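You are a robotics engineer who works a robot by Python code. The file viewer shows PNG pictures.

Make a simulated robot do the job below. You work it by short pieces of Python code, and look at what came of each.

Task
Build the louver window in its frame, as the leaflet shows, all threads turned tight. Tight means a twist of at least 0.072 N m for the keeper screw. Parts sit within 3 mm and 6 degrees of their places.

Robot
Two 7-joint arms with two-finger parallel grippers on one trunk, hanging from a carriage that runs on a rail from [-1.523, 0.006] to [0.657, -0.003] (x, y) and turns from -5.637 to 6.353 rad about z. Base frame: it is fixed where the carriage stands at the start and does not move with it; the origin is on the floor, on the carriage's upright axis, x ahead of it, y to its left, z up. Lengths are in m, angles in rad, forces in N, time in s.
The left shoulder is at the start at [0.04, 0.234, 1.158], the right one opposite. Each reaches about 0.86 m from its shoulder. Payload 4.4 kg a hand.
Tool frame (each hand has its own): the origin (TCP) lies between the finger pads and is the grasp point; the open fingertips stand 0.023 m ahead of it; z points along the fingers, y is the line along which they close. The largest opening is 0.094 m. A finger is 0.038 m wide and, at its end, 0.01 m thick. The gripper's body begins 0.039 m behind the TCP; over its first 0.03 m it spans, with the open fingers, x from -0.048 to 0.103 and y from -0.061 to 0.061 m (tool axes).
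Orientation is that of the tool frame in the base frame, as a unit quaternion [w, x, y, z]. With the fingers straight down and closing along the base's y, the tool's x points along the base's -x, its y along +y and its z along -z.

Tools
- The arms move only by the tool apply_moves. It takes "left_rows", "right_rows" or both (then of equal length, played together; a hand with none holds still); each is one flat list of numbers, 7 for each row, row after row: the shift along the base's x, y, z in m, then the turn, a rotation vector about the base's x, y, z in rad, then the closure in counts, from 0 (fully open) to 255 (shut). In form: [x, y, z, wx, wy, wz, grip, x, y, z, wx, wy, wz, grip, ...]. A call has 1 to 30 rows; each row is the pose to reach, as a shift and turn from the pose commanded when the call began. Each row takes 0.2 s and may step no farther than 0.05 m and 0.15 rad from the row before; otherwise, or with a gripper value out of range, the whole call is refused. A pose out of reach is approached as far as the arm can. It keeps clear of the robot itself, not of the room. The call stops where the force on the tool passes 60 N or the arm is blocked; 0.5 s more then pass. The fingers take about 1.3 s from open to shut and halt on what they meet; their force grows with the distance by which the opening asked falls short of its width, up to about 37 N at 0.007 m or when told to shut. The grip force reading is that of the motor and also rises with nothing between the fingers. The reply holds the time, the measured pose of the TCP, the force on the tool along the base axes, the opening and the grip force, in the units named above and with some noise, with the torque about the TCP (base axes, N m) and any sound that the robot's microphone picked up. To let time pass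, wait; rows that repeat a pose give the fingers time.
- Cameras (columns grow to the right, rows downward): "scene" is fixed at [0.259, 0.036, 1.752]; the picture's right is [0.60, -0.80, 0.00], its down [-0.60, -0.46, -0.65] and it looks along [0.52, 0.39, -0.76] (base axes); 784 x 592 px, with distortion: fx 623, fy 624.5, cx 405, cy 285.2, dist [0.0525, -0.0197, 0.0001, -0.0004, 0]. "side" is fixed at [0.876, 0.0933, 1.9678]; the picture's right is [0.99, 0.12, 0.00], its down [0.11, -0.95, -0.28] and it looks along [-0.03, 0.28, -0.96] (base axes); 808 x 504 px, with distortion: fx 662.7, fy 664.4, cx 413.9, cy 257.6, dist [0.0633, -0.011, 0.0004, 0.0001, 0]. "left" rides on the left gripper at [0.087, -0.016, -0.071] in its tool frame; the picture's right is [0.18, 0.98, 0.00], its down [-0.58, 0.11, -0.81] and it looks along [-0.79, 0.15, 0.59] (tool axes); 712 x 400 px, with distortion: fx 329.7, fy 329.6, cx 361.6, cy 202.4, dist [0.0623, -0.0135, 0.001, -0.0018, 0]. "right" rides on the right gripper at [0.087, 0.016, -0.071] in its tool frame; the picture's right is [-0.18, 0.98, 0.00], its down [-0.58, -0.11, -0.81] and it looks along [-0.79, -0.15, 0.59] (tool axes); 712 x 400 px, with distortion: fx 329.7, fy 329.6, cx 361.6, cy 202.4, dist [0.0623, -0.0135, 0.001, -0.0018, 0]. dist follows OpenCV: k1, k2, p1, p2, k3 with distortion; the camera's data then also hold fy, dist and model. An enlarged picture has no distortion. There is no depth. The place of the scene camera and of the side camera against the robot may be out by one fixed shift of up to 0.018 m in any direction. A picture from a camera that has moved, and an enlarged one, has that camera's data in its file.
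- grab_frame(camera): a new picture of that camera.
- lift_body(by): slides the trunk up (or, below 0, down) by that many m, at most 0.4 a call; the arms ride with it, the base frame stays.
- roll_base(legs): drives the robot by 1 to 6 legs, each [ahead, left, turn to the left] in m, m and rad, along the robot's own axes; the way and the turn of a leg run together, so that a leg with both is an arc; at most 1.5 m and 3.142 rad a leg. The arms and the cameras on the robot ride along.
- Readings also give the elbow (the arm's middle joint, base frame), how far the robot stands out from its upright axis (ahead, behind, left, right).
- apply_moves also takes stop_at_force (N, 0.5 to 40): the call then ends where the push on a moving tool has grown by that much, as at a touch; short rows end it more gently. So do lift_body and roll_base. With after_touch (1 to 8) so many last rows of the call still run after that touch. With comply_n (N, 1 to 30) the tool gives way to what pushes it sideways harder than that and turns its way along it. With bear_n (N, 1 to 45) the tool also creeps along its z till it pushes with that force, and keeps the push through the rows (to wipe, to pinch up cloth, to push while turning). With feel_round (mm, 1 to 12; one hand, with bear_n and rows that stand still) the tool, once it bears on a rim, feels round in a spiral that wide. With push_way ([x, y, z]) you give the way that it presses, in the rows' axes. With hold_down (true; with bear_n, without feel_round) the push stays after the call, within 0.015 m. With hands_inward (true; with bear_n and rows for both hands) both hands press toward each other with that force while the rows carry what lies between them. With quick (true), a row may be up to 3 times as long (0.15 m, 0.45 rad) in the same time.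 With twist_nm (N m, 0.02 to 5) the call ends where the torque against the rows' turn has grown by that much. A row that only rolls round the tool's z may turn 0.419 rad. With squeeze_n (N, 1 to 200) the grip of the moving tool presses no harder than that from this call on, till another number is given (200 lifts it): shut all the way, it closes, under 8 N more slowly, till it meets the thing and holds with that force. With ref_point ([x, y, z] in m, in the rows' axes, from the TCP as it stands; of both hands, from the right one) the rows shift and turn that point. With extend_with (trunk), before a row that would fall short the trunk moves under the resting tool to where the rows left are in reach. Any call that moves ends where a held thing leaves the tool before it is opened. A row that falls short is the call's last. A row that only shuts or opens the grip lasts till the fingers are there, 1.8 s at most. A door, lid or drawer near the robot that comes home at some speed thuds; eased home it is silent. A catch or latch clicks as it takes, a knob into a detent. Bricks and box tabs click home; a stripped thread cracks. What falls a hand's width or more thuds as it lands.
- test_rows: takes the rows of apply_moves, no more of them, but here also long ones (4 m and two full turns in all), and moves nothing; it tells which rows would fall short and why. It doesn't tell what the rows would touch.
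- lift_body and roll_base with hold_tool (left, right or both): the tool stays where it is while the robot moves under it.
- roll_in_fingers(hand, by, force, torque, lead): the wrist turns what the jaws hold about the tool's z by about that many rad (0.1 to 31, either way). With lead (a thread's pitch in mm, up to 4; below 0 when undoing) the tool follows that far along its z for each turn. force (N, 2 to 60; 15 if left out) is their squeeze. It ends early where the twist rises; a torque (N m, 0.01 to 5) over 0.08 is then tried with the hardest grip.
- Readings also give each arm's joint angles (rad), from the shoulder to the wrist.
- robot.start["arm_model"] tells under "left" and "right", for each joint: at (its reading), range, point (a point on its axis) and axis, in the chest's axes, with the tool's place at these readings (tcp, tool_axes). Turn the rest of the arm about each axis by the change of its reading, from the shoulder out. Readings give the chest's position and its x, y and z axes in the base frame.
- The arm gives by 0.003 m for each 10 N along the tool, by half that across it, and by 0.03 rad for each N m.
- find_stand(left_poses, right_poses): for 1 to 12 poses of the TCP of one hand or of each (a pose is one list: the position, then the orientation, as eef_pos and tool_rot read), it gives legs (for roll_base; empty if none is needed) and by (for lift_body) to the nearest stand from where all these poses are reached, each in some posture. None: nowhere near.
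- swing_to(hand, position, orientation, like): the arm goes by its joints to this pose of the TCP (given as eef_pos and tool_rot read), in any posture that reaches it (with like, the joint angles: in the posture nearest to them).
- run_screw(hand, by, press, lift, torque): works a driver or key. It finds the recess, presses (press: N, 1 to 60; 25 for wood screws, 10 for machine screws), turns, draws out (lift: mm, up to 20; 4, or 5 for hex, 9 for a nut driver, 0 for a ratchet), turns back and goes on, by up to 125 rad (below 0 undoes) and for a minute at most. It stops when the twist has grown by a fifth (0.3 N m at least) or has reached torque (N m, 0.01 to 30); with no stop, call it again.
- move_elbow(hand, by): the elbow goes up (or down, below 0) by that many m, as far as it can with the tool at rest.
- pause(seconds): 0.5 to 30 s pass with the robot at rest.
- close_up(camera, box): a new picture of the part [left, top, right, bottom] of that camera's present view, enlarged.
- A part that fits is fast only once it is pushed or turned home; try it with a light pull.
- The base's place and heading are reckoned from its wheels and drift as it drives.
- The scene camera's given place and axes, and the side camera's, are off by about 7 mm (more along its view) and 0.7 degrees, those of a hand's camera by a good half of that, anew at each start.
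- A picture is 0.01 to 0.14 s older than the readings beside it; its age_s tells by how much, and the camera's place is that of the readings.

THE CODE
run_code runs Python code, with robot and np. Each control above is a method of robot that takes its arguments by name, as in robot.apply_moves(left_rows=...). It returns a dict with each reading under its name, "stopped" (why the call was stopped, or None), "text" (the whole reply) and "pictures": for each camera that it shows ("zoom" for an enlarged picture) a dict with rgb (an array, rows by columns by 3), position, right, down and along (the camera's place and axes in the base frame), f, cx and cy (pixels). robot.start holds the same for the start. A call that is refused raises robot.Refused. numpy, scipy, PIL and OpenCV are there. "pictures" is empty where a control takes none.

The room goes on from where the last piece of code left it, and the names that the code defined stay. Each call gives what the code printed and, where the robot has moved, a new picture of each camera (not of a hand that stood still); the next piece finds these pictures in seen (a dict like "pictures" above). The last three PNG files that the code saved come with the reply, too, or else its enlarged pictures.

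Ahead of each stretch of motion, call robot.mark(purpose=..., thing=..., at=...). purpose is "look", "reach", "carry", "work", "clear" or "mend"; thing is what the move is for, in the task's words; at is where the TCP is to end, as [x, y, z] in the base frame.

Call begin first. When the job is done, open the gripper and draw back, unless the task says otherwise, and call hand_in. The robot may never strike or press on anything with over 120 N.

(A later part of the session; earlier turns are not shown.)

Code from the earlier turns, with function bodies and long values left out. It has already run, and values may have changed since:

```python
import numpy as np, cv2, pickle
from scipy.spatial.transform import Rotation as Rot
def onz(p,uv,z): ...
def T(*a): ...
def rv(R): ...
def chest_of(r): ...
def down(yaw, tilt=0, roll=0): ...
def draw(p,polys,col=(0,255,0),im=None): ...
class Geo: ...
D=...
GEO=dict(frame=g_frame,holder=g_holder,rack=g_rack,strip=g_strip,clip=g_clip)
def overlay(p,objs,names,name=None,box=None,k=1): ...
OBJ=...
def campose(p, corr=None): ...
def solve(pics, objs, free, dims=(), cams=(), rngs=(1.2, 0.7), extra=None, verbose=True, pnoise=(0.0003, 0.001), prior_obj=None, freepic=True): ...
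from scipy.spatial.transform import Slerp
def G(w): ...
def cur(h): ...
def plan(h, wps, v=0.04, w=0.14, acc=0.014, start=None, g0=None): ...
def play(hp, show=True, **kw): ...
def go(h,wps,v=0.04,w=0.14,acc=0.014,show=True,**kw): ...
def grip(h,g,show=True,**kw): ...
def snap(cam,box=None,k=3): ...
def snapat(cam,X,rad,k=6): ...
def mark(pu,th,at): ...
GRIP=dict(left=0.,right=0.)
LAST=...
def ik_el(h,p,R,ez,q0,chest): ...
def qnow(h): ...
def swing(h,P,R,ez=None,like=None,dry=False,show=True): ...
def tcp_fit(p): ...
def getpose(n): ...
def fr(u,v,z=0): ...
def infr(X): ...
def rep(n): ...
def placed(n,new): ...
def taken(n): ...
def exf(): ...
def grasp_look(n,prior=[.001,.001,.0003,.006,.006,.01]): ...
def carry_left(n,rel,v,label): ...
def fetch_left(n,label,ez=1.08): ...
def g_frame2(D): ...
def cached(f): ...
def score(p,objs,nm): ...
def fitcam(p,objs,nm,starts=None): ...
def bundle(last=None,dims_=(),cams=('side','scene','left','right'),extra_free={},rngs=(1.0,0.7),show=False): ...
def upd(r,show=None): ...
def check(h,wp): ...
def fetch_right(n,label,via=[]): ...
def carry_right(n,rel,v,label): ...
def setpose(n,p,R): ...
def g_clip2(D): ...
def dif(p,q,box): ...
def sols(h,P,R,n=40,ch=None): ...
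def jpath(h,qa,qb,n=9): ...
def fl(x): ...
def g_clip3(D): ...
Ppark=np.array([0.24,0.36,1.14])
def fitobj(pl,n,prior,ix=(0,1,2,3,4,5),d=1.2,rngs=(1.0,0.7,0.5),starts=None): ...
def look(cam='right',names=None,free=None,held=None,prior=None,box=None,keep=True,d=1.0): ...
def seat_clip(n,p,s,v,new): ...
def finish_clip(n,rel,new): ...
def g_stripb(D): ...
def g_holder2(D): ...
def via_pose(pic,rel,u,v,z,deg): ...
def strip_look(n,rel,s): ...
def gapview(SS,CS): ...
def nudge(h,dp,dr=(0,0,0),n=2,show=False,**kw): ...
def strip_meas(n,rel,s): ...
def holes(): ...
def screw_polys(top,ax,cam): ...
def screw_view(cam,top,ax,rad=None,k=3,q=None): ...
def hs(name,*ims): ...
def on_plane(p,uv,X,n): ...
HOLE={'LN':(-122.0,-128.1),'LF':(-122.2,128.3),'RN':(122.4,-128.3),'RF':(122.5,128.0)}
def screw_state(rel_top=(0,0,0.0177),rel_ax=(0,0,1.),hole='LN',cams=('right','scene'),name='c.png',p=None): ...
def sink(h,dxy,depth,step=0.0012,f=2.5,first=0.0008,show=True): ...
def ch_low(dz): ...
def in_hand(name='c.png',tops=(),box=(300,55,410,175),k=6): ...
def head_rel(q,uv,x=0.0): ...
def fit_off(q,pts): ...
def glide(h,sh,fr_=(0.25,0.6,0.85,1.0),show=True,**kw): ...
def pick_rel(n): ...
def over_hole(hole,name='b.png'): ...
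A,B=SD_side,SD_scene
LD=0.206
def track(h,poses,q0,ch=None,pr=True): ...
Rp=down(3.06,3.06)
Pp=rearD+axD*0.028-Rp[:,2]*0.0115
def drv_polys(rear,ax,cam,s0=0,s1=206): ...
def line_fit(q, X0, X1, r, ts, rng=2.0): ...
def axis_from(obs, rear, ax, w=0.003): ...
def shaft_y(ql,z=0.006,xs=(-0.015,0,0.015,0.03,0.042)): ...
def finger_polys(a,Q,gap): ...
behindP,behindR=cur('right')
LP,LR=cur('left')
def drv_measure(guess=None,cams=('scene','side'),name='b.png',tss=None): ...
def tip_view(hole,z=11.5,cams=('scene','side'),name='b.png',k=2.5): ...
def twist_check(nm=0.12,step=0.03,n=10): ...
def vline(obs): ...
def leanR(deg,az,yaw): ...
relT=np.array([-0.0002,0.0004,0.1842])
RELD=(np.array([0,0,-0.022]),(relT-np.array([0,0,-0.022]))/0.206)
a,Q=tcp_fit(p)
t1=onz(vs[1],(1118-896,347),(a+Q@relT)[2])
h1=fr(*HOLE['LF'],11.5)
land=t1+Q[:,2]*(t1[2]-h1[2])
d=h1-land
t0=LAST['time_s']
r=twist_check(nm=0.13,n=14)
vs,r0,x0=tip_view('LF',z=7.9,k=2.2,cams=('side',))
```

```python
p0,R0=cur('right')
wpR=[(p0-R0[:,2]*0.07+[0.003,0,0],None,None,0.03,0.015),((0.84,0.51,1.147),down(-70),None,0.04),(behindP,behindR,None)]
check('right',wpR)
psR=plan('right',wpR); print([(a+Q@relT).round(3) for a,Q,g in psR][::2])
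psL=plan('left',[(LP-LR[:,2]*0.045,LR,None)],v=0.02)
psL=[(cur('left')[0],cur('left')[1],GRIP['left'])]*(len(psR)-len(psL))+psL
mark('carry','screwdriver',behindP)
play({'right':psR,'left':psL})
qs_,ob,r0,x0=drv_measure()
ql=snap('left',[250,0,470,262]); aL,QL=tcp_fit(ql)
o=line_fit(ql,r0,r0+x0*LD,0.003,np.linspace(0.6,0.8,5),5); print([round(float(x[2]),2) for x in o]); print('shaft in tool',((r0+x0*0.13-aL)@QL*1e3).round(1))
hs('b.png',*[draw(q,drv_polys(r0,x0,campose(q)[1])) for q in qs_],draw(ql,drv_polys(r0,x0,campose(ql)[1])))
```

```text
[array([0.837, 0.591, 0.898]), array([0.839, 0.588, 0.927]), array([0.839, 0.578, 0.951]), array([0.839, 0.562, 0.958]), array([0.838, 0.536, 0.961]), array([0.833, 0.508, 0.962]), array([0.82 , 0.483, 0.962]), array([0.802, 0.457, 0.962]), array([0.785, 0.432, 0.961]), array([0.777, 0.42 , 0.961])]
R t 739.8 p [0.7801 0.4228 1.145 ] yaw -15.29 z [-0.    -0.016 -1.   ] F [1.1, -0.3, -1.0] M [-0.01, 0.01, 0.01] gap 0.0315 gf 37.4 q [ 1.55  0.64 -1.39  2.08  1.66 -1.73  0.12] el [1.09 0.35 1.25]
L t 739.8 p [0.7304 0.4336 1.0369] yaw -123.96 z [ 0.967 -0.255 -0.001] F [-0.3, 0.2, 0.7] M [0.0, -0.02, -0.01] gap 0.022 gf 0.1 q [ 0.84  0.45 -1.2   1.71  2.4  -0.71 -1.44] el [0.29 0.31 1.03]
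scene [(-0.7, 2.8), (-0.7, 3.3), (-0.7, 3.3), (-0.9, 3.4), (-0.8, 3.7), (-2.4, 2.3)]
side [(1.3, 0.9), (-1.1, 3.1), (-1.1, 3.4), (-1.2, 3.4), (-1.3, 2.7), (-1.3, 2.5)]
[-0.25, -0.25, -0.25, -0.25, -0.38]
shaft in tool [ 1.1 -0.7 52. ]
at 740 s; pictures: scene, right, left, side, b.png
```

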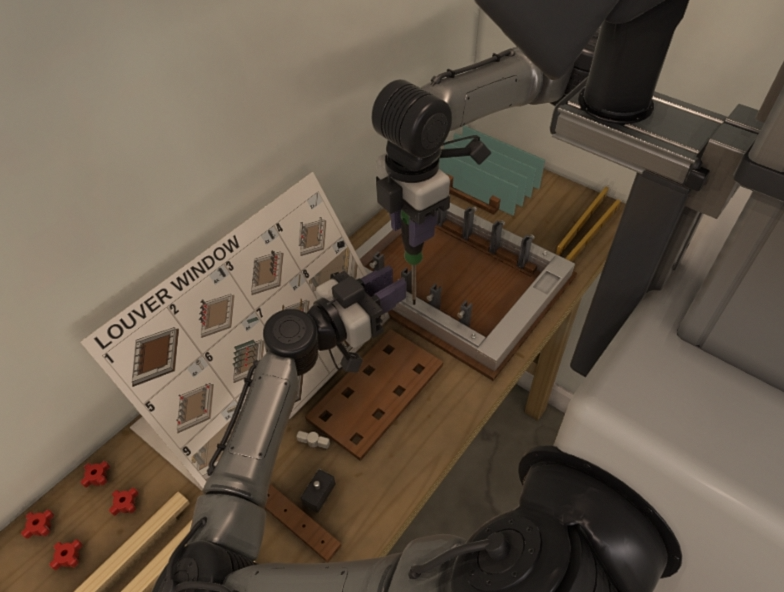

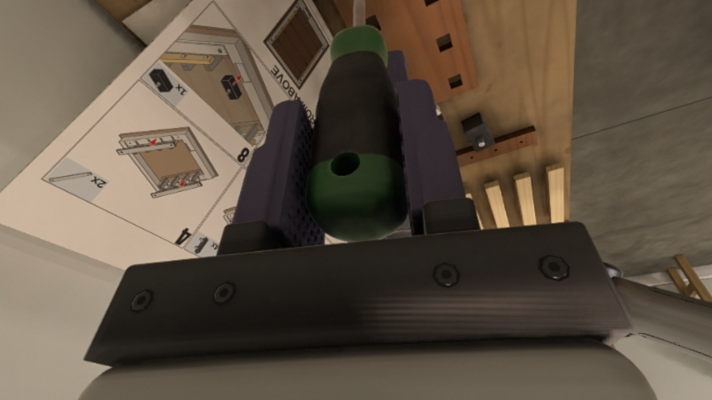

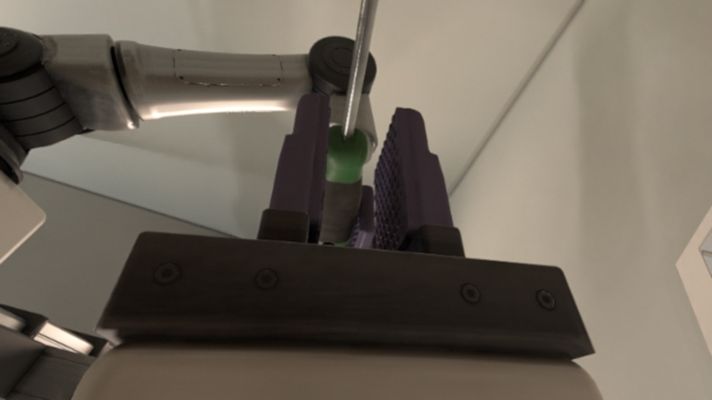

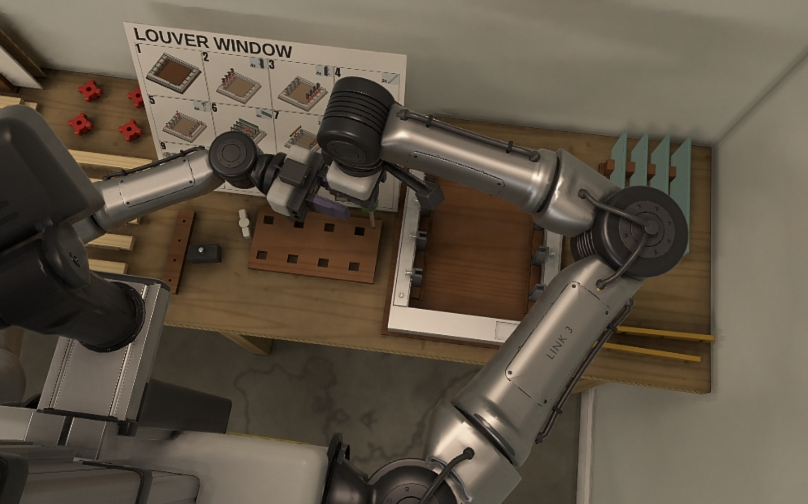

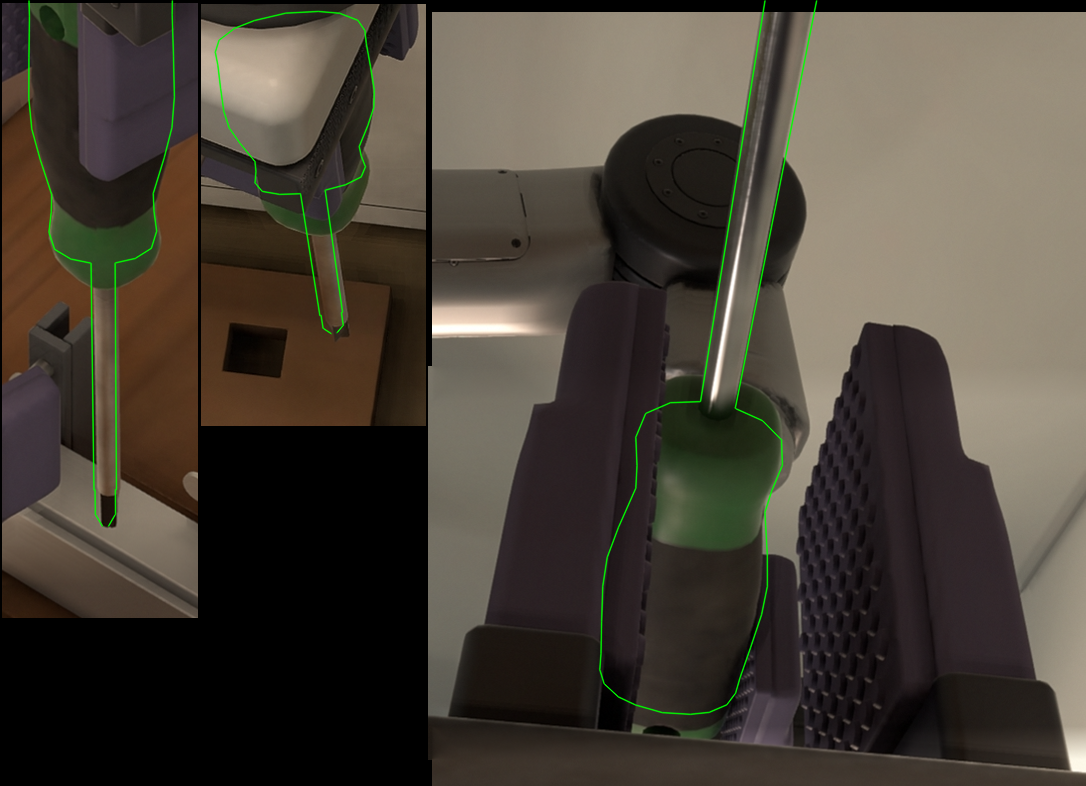

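```python
sh=QL@np.array([0,-0.0009,0.047])
mark('reach','screwdriver',cur('left')[0]+sh)
rows=[]
for t in(0.2,0.5,0.8,1.0): rows+=[float(x) for x in sh*t]+[0,0,0,G(0.016)]
GRIP['left']=G(0.016); upd(robot.apply_moves(left_rows=rows,squeeze_n=200),'left')
ql=snap('left',[250,0,470,262]); aL,QL=tcp_fit(ql)
X0=aL+QL@[0.015,0,0.006]; X1=aL+QL@[0.045,0,0.006]
ys=[((on_plane(ql,o[0],X0,QL[:,2])-aL)@QL)[1] for o in line_fit(ql,X0,X1,0.003,[0,0.33,0.66,1],3)]; print(np.array(ys)*1e3)
assert abs(np.median(ys))<0.0012
grip('left',255,squeeze_n=200); print(LAST['right_force'])
assert 0.003<LAST['left_finger_gap']<0.007 and LAST['left_gripper_force']>25
a,Q=cur('right'); rear3=a+Q@RELD[0]; ax3=Q@RELD[1]
yv=Q[:,1]-ax3*(Q[:,1]@ax3); yv/=np.linalg.norm(yv); Rs=np.stack([ax3,yv,np.cross(ax3,yv)],1)
Ps=rear3+ax3*0.028-Rs[:,2]*0.0115
check('right',[((a+Ps)/2,Slerp([0,1],Rot.from_matrix([Q,Rs]))(0.5).as_matrix()),(Ps,Rs)])
mark('reach','screwdriver',Ps)
grip('right',G(0.046),show=False)
go('right',[(Ps,Rs,None)])
qr=snap('right',[230,0,480,262]); a,Q=tcp_fit(qr)
qc=snapat('scene',np.array([rear3,rear3+ax3*LD]),25); qs=snapat('side',np.array([rear3,rear3+ax3*LD]),25)
a2,Q2=cur('right')
hs('b.png',draw(qr,drv_polys(a+Q@[-0.028,0,0.0115],Q[:,0],campose(qr)[1],0,82)),*[draw(q,finger_polys(a2,Q2,0.0456),(255,0,0),draw(q,drv_polys(rear3,ax3,campose(q)[1]))) for q in(qc,qs)])
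```

```text
L t 741.1 p [0.7749 0.4215 1.0366] yaw -142.19 z [ 0.969 -0.248 -0.001] F [-0.4, -0.1, -0.2] M [0.01, 0.03, -0.01] gap 0.0163 gf 0.1 q [ 0.85  0.36 -1.25  1.69  2.35 -0.62 -1.41] el [0.32 0.32 1.03]
[-0.5325 -0.7603 -0.912  -0.9878]
L t 741.8 p [0.7751 0.4216 1.0367] yaw -104.28 z [ 0.969 -0.247  0.   ] F [-0.8, 1.6, 0.1] M [-0.36, 0.04, 0.02] gap 0.0052 gf 36.2 q [ 0.85  0.36 -1.25  1.69  2.35 -0.62 -1.4 ] el [0.32 0.32 1.03]
  stopped: None {'left_mean force': [0.18, 0.76, -0.16]}
[-0.6, -2.0, -1.4]
R t 745.8 p [0.7903 0.4187 1.1385] yaw -103.94 z [-0.965  0.262 -0.   ] F [0.0, 0.7, 0.3] M [0.0, -0.01, 0.02] gap 0.0456 gf 0.1 q [ 0.56  0.98 -0.74  2.23  2.15 -0.42 -0.98] el [1.19 0.17 1.08]
at 746 s; pictures: scene, right, left, side, b.png
```

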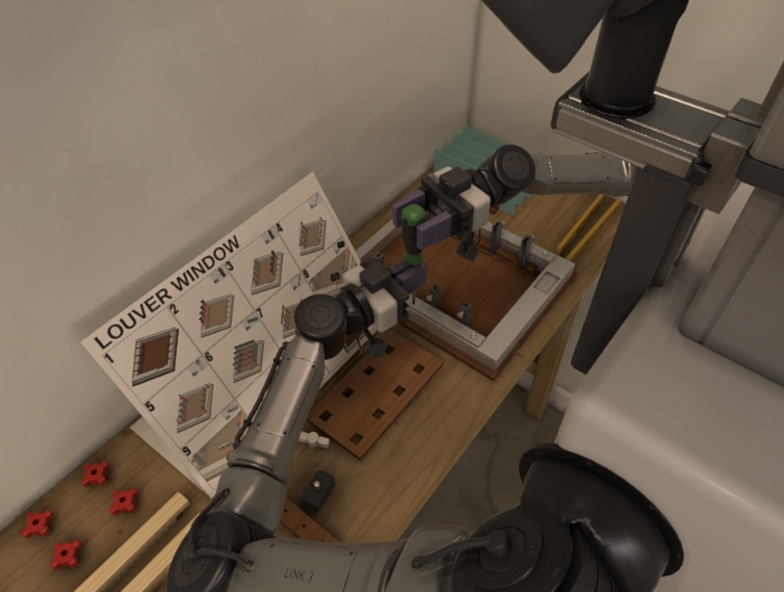

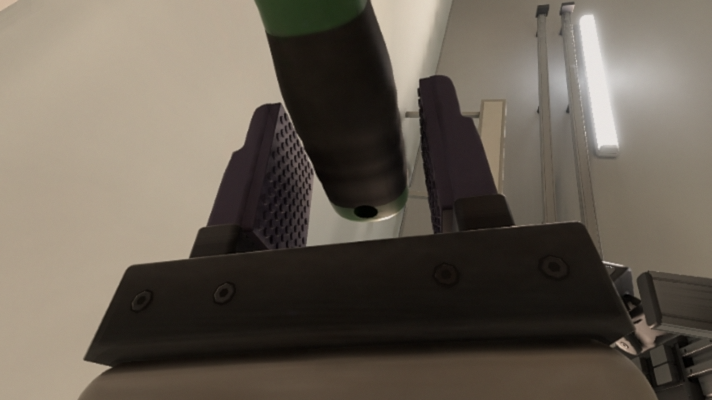

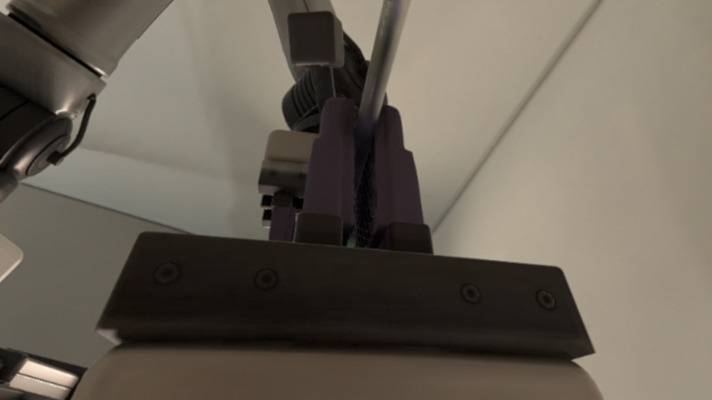

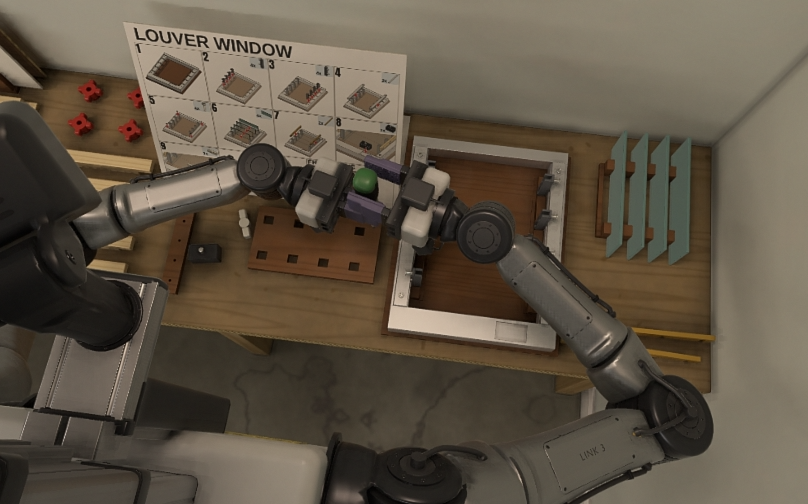

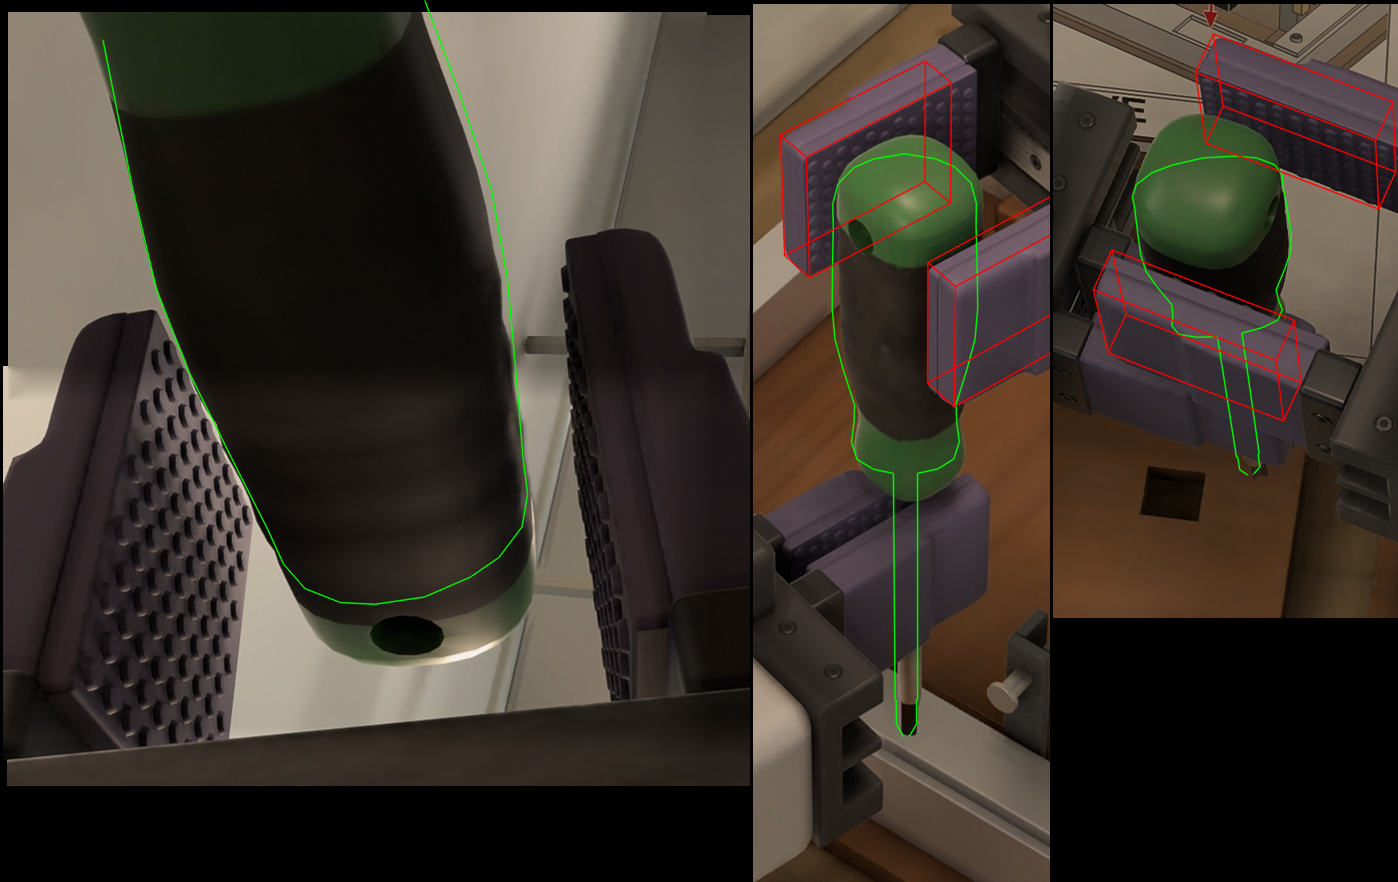

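```python
grip('right',255,squeeze_n=200); print(LAST['left_force'])
assert 0.028<LAST['right_finger_gap']<0.036
mark('clear','screwdriver',Ppark-[0,0,0.1])
grip('left',G(0.022),show=False)
LP2,LR2=cur('left'); go('left',[(LP2-LR2[:,2]*0.045,None,None)],v=0.03,show=False)
qk2,er=ik_el('left',Ppark-[0,0,0.1],down(235),1.24,np.array([1.23,1.52,-1.39,2.22,1.45,-1.45,0.12]),chest_of(LAST)); assert er<1e-3
swing('left',Ppark-[0,0,0.1],down(235),like=qk2)
relRear=np.array([-0.028,0,0.0115]); relTip=relRear+np.array([1,0,0])*LD
Pd=Pp+[-0.003,0,0.012]
wp=[((0.98,0.405,1.12),down(-7,45),None,0.08),(Pd+[-0.012,0,0.115],Rp,None,0.05),(Pd,Rp,None,0,0.02)]
ps_=plan('right',wp); print([ (a+Q@relTip).round(3) for a,Q,g in ps_][::2]); check('right',wp)
mark('carry','screwdriver',Pp)
play({'right':ps_})
a,Q=cur('right'); rear=a+Q@relRear
ims=[]
for c in('side','scene'):
    sc=snapat(c,np.array([rear,rear+Q[:,0]*LD]),16); ims.append(draw(sc,drv_polys(rear,Q[:,0],campose(sc)[1])))
hs('b.png',*ims)
```

```text
R t 746.5 p [0.7899 0.4188 1.1374] yaw -108.95 z [-0.965  0.263  0.001] F [-0.6, -0.8, -0.3] M [0.01, 0.0, 0.0] gap 0.0316 gf 37.5 q [ 0.56  0.98 -0.74  2.22  2.15 -0.42 -0.98] el [1.19 0.17 1.08]
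  stopped: None {'right_mean force': [0.04, -0.72, 0.16]}
[1.0, 0.7, 0.5]
L t 751.4 p [0.2397 0.3595 1.0406] yaw -124.97 z [-0.     0.004 -1.   ] F [-0.3, -0.8, 0.0] M [0.01, -0.05, -0.01] gap 0.0222 gf 0.0 q [ 1.01  1.52 -1.17  2.22  1.45 -1.47  0.12] el [0.05 0.1  1.24]
[array([0.795, 0.418, 0.958]), array([0.885, 0.408, 0.956]), array([0.994, 0.398, 0.965]), array([1.096, 0.391, 0.976]), array([1.195, 0.394, 0.975]), array([1.279, 0.399, 0.971]), array([1.325, 0.404, 0.962]), array([1.336, 0.404, 0.925]), array([1.341, 0.404, 0.886]), array([1.344, 0.404, 0.856])]
R t 755.8 p [1.1668 0.3946 0.8768] yaw 3.33 z [-0.05  -0.001 -0.999] F [-0.9, -0.2, -0.1] M [0.01, 0.05, 0.04] gap 0.0316 gf 37.1 q [ 0.58  1.33 -1.02  1.7   1.35 -1.17 -1.31] el [1.24 0.1  1.17]
at 756 s; pictures: scene, right, left, side, b.png
```

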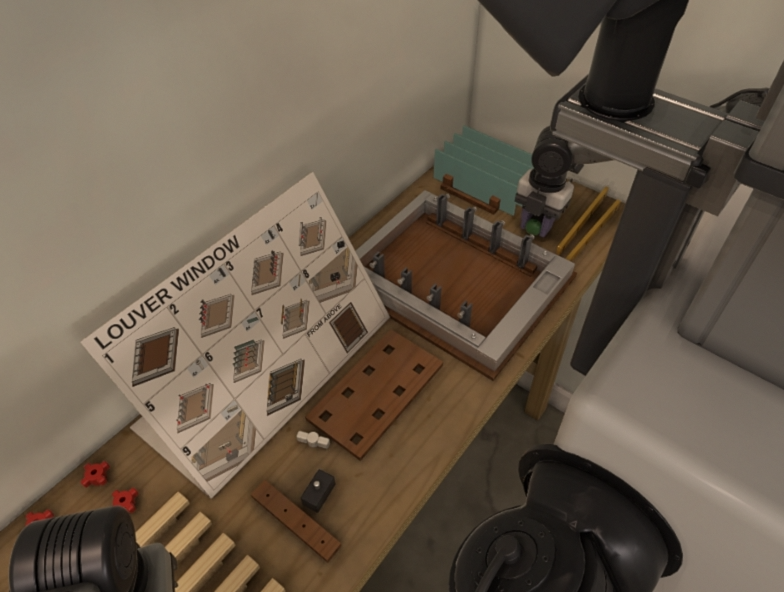

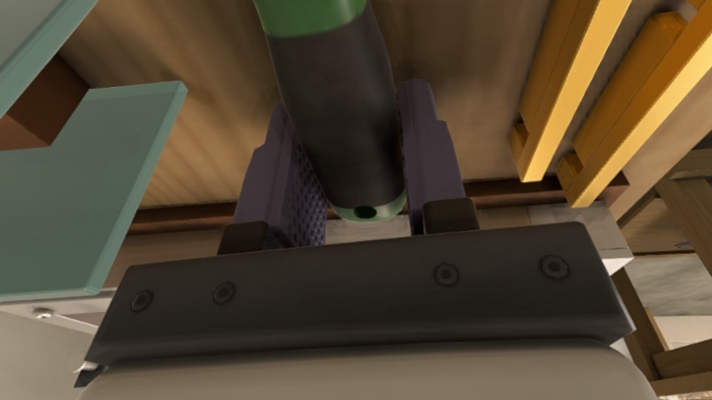

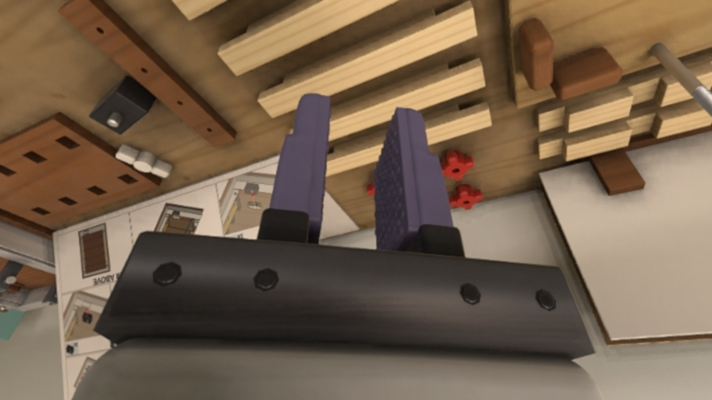

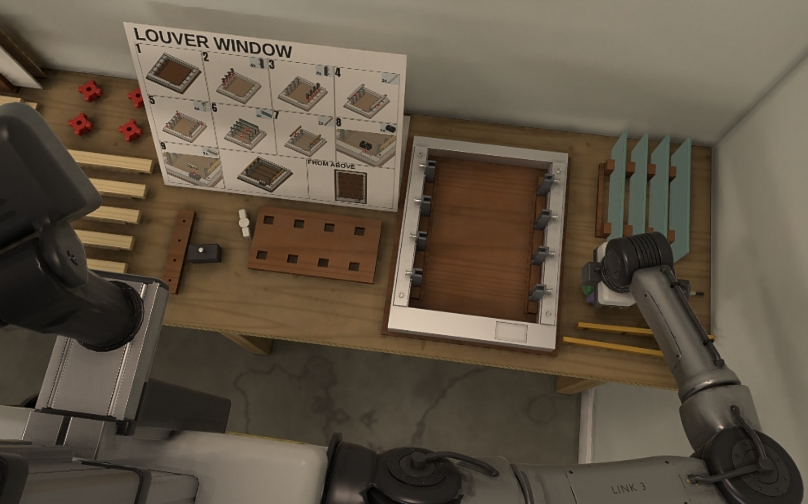

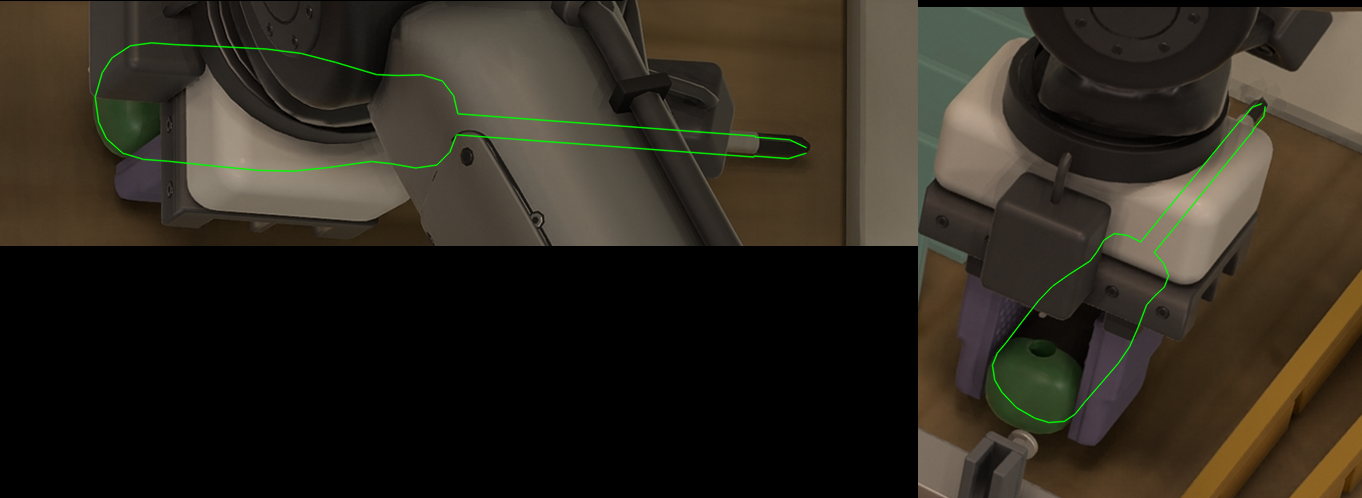

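```python
sink('right',[0,0],0.0145,step=0.002,f=3,first=0.002)
for s,c in(((217,823),(558,603)),((339,838),(609,550)),((462,853),(660,497)),((585,868),(709,446))): print(T(A,s,B,c))
print('far bottom',T(A,(246,186),B,(84,378)))
print('post',T(A,(199,616),B,(419,499)),T(A,(239,682),B,(481,507)))
print(OBJ.keys()); 
for n in('L1','L2','L3','L4','R1','R2','R3','R4'): rep(n)
print(D)
```

```text
R t 758.0 p [1.1663 0.3952 0.8657] yaw 3.33 z [-0.05  -0.001 -0.999] F [-0.7, -0.6, 0.7] M [-0.02, 0.04, 0.01] gap 0.0316 gf 37.3 q [ 0.57  1.31 -1.03  1.68  1.34 -1.16 -1.31] el [1.24 0.11 1.16]
  stopped: stopped in row 8 (right hand): the force on the tool changed by as much as was asked {}
(array([1.1851, 0.4569, 0.839 ]), array([0.0001, 0.0001]))
(array([1.2213, 0.457 , 0.8383]), array([0.0002, 0.0002]))
(array([1.2574, 0.4568, 0.8385]), array([0.0002, 0.0002]))
(array([1.2936, 0.4567, 0.8383]), array([0.0003, 0.0003]))
far bottom (array([1.1857, 0.6637, 0.839 ]), array([0.0001, 0.0001]))
post (array([1.1684, 0.5083, 0.872 ]), array([0.0001, 0.0001])) (array([1.1818, 0.4907, 0.8684]), array([0., 0.]))
dict_keys(['frame', 'holder', 'rack', 'L4', 'L3', 'L2', 'L1', 'R4', 'R3', 'R2', 'R1', 'kL', 'kR'])
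L1 uvz [-100.   -95.6   43. ] yaw 179.65 lean [0.12 0.15]
L2 uvz [-100.8  -32.    43. ] yaw 179.32 lean [-0.17 -0.15]
L3 uvz [-101.2   31.6   43. ] yaw 179.70 lean [-0.51 -0.4 ]
L4 uvz [-101.   96.   43.] yaw 179.98 lean [0.05 0.  ]
R1 uvz [101.1 -96.4  43.1] yaw 0.36 lean [-0.33 -0.17]
R2 uvz [101.  -32.3  43.1] yaw 0.15 lean [-0.02 -0.39]
R3 uvz [101.1  32.1  43. ] yaw 0.05 lean [-0.07 -0.4 ]
R4 uvz [100.9  96.5  43. ] yaw 0.02 lean [-0.03 -0.35]
{'uo': np.float64(138.0010905582741), 'ul': np.float64(134.29174843281143), 'uj': np.float64(109.3810152803817), 'uh': np.float64(122.57009958274128), 'vh': np.float64(128.1532021264391), 've': np.float64(145.64032593542206), 'vn': np.float64(183.93912023034918), 'vf': np.float64(166.15785512034978), 'pitch': np.float64(64.05698019787334), 'sw': np.float64(4.751540364328513), 'zj': np.float64(-4.941713760209716), 'zs': np.float64(-12.999494989579212), 'zb': -32.5, 'pu0': np.float64(38.99579705473977), 'pu1': np.float64(90.97142113231392), 'pv0': np.float64(-180.11661280118767), 'pv1': np.float64(-150.36992958540563), 'rh': np.float64(2.710336093622308), 'ru0': np.float64(85.88172590645142), 'ru1': np.float64(91.75462411991676), 'rv': np.float64(124.88911751683068), 'zr': np.float64(-28.420091009613632), 'bu': 148.0, 'bv0': -190.0, 'hx': np.float64(109.9305792155829), 'hy': np.float64(57.417696984034755), 'kx': np.float64(14.00741108557075), 'ky': np.float64(75.04924202035245), 'kp': 36.0, 'kr': np.float64(2.246879838025143), 'sl': np.float64(144.7778434749399), 'sb': np.float64(10.99978157085671), 'sh': np.float64(128.0797238389906), 'sr': np.float64(3.225392717387505), 'st': 8.8, 'cx': np.float64(7.624416797147197), 'cy': np.float64(6.874855113948532), 'cs': np.float64(2.9511015805780265), 'cb': np.float64(3.8086322213517922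), 'ch': np.float64(74.69461950171888), 'fx': np.float64(19.595263567624137), 'fz': np.float64(-10.719640226584433), 'frr': np.float64(5.025333100888253), 'px': np.float64(24.003018246406945), 'pz': np.float64(-52.818740892002005), 'pr': np.float64(2.652459652522631), 'qx': np.float64(-7.957101539736432), 'qp': np.float64(54.03089481516833), 'qy': np.float64(32.490337839410515), 'qa': np.float64(8.60457841220323), 'qb': np.float64(7.5849986400920395)}
at 758 s; pictures: scene, right, side
```

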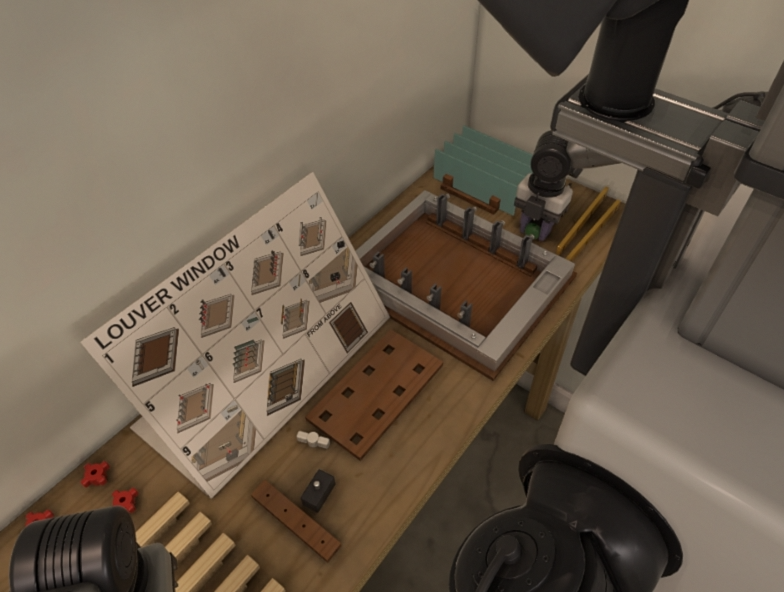

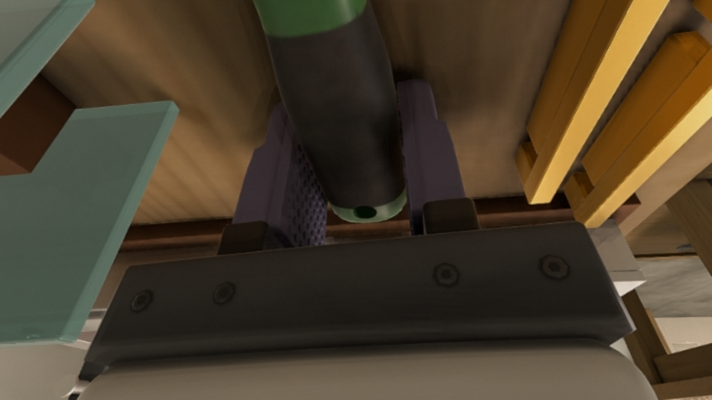

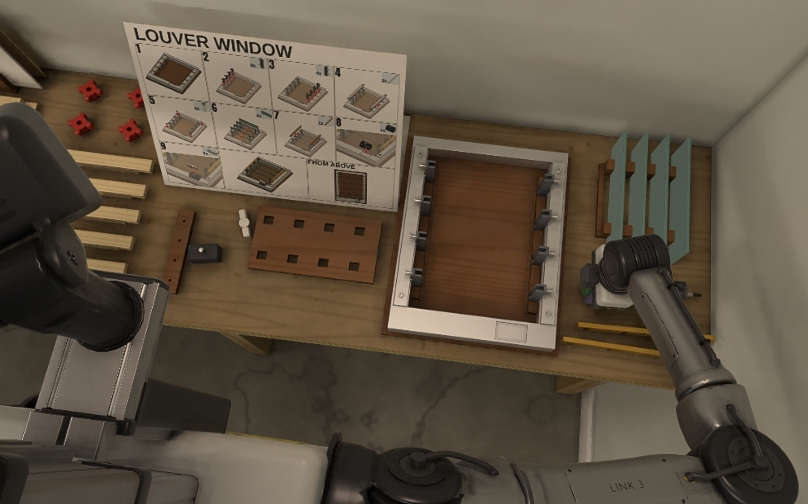

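```python
D.update(gl=103.2,gt=2.0,gh=78.5)
_gs={}
def g_slat(D):
    k=(D['gl'],D['gt'],D['gh'])
    if k not in _gs:
        l,t,h=k; g=Geo()
        for s in(-1,1):
            g.seg((-l,s*t,0),(l,s*t,0),24,.03); g.seg((-l,s*t,-h),(l,s*t,-h),16,.03)
            g.seg((s*l,-t,0),(s*l,t,0),2,.35); g.seg((s*l,-t,-h),(s*l,t,-h),2,.35)
            for e in(-1,1): g.seg((e*l,s*t,0),(e*l,s*t,-h),10,.06)
        g.box(-l,l,-t,t,-h,0)
        if len(_gs)>50: _gs.clear()
        _gs[k]=g.out()
    return _gs[k]
GEO['slat']=g_slat
for i,x in enumerate((1.185,1.2211,1.2572,1.2933)): OBJ['g%d'%(i+1)]=['slat',np.array([x,0.5598,0.9173,0,0,-np.pi/2-0.005])]
GS=['g1','g2','g3','g4']
for q in(A,B): q['there']=set(OBJ)
solve([(A,GS),(B,GS)],OBJ,{n:[0,1,2,3,4,5] for n in GS},dims=('gl','gt','gh'),rngs=(1.0,0.7,0.5),freepic=False,prior_obj=[0.001,0.001,0.001,0.003,0.02,0.005])
for n in GS: print(n,OBJ[n][1])
print(D['gl'],D['gt'],D['gh'])
overlay(A,OBJ,GS,'a.png',[130,40,760,900],1.4); overlay(B,OBJ,GS,'b.png',[50,40,780,640],1.4)
for n in GS:
    c,Rg=getpose(n)
    for tl in(0,12):
        print(n,tl,end=' '); track('right',[(c-[0,0,0.012],down(270,tl))],qnow('right'))
```

```text
fit [('side', 366, 0.26), ('scene', 318, 0.35)]
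g1 [ 1.1855  0.5603  0.9164 -0.0008  0.0031 -1.5762]
g2 [ 1.2215  0.5602  0.9163 -0.0008  0.0037 -1.5763]
g3 [ 1.2576  0.56    0.9163 -0.0006  0.0038 -1.5759]
g4 [ 1.2934  0.5596  0.9168 -0.0002  0.0036 -1.5762]
103.65048398133123 2.267464389979685 76.75947420561386
g1 0 r [1.185 0.56  0.904] [ 0.93  0.91 -0.98  1.07  1.21 -1.44  0.05] m 0.56 e 0.001 el [1.17 0.24 1.12]
g1 12 r [1.185 0.56  0.904] [ 0.8   0.98 -0.87  1.23  1.17 -1.25  0.11] m 0.76 e 0.001 el [1.19 0.2  1.11]
g2 0 r [1.222 0.56  0.904] [ 0.96  0.9  -0.98  0.94  1.23 -1.42 -0.07] m 0.58 e 0.001 el [1.17 0.24 1.12]
g2 12 r [1.222 0.56  0.904] [ 0.83  0.99 -0.88  1.12  1.21 -1.23 -0.  ] m 0.78 e 0.001 el [1.19 0.21 1.12]
g3 0 r [1.258 0.56  0.904] [ 1.    0.88 -0.99  0.78  1.24 -1.4  -0.2 ] m 0.60 e 0.001 el [1.17 0.25 1.13]
g3 12 r [1.258 0.56  0.904] [ 0.86  0.98 -0.9   0.99  1.26 -1.21 -0.13] m 0.80 e 0.001 el [1.19 0.21 1.12]
g4 0 r [1.293 0.56  0.905] [ 1.07  0.83 -1.01  0.54  1.25 -1.38 -0.37] m 0.51 e 0.002 el [1.15 0.27 1.14]
g4 12 r [1.293 0.56  0.905] [ 0.92  0.96 -0.91  0.82  1.29 -1.2  -0.27] m 0.79 e 0.001 el [1.19 0.22 1.13]
at 758 s; pictures: a.png, b.png
```

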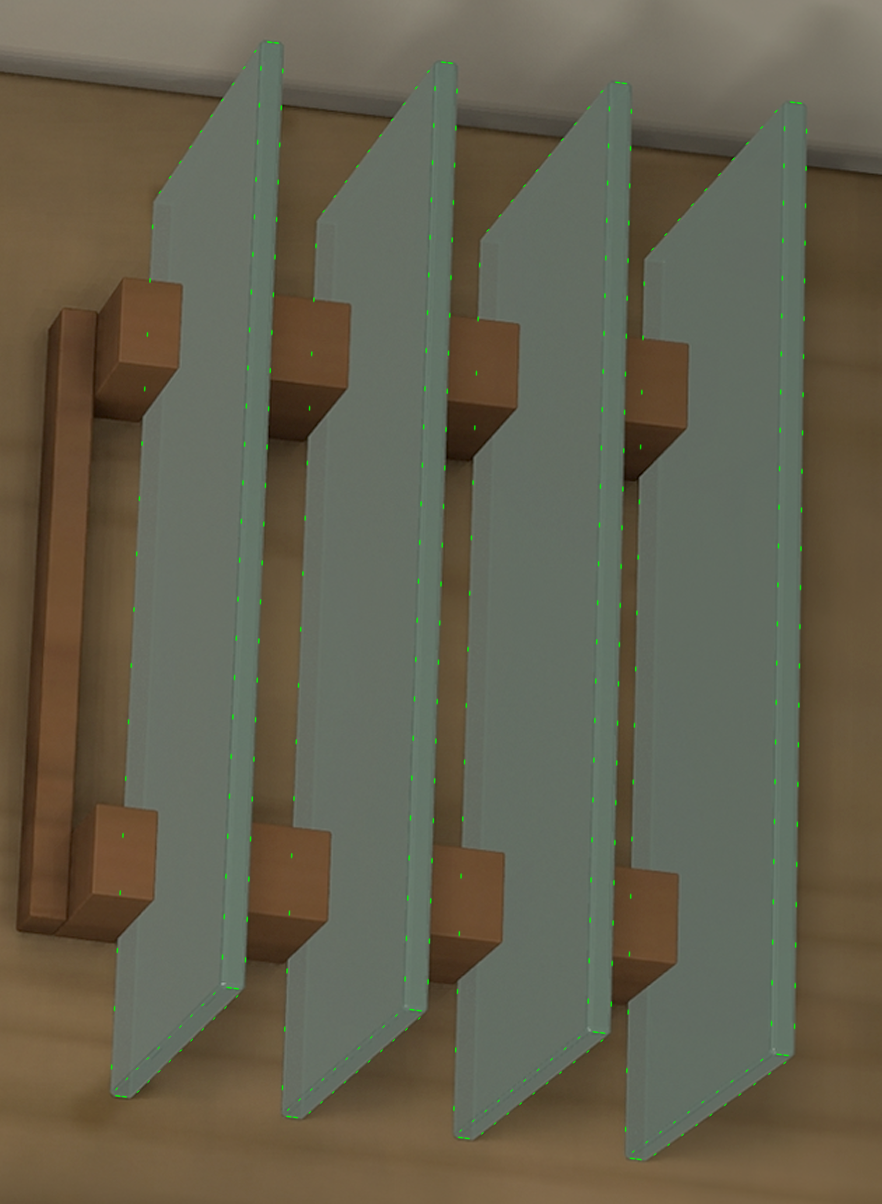

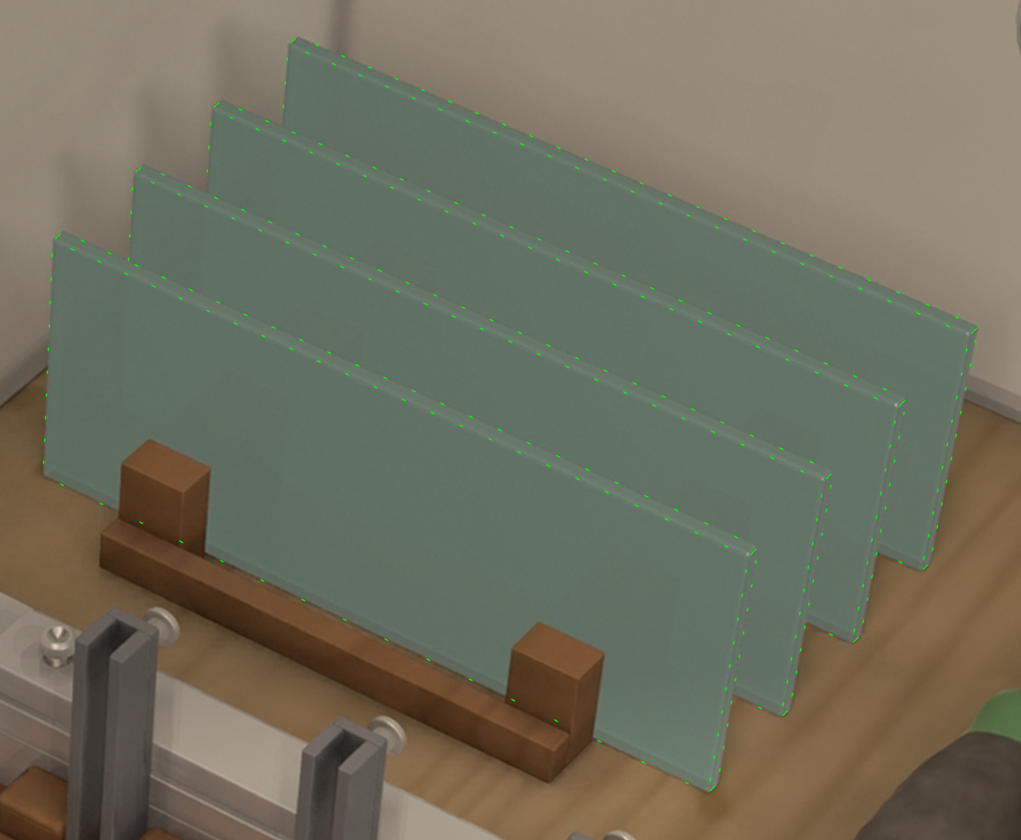

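```python
def slat_grasp(n,tl=0):
    c,Rg=getpose(n); yaw=np.degrees(OBJ[n][1][5]); R=down(yaw,tl); return c-[0,0,0.012],R
p0,R0=cur('right')
Pg,Rg=slat_grasp('g1'); Hh=Pg+[0,0,0.043]
wp=[(p0+[0,-0.002,0.085],None,None,0.035,0.025),(Hh+[0,-0.04,0.025],Rg,G(0.018),0.03),(Hh,Rg,G(0.018),0,0.02)]
check('right',wp+[(Pg,Rg)])
mark('clear','screwdriver',wp[0][0])
grip('right',G(0.046),show=False)
mark('reach','glass slat',Pg)
go('right',wp)
p=look('right'); a,Q=tcp_fit(p); print('to go',((Pg-a)*1e3).round(1),(rv(Rg@Q.T)*1e3).round(1))
overlay(p,OBJ,p['names'],'c.png',None,0.9);
```

```text
R t 763.4 p [1.1852 0.5607 0.9472] yaw -90.49 z [-0.001 -0.004 -1.   ] F [-0.5, -0.4, 0.3] M [0.0, -0.02, 0.0] gap 0.0186 gf 0.0 q [ 0.94  0.93 -0.9   1.14  1.19 -1.55  0.08] el [1.18 0.23 1.13]
score 66 24 [] tcp err mm [ 0.9 -0.6 -0.7] [-0.3 -1.7  1.7]
to go [ -0.6   0.2 -42.1] [4.6 0.3 1.4]
at 763 s; pictures: scene, right, side, c.png
```

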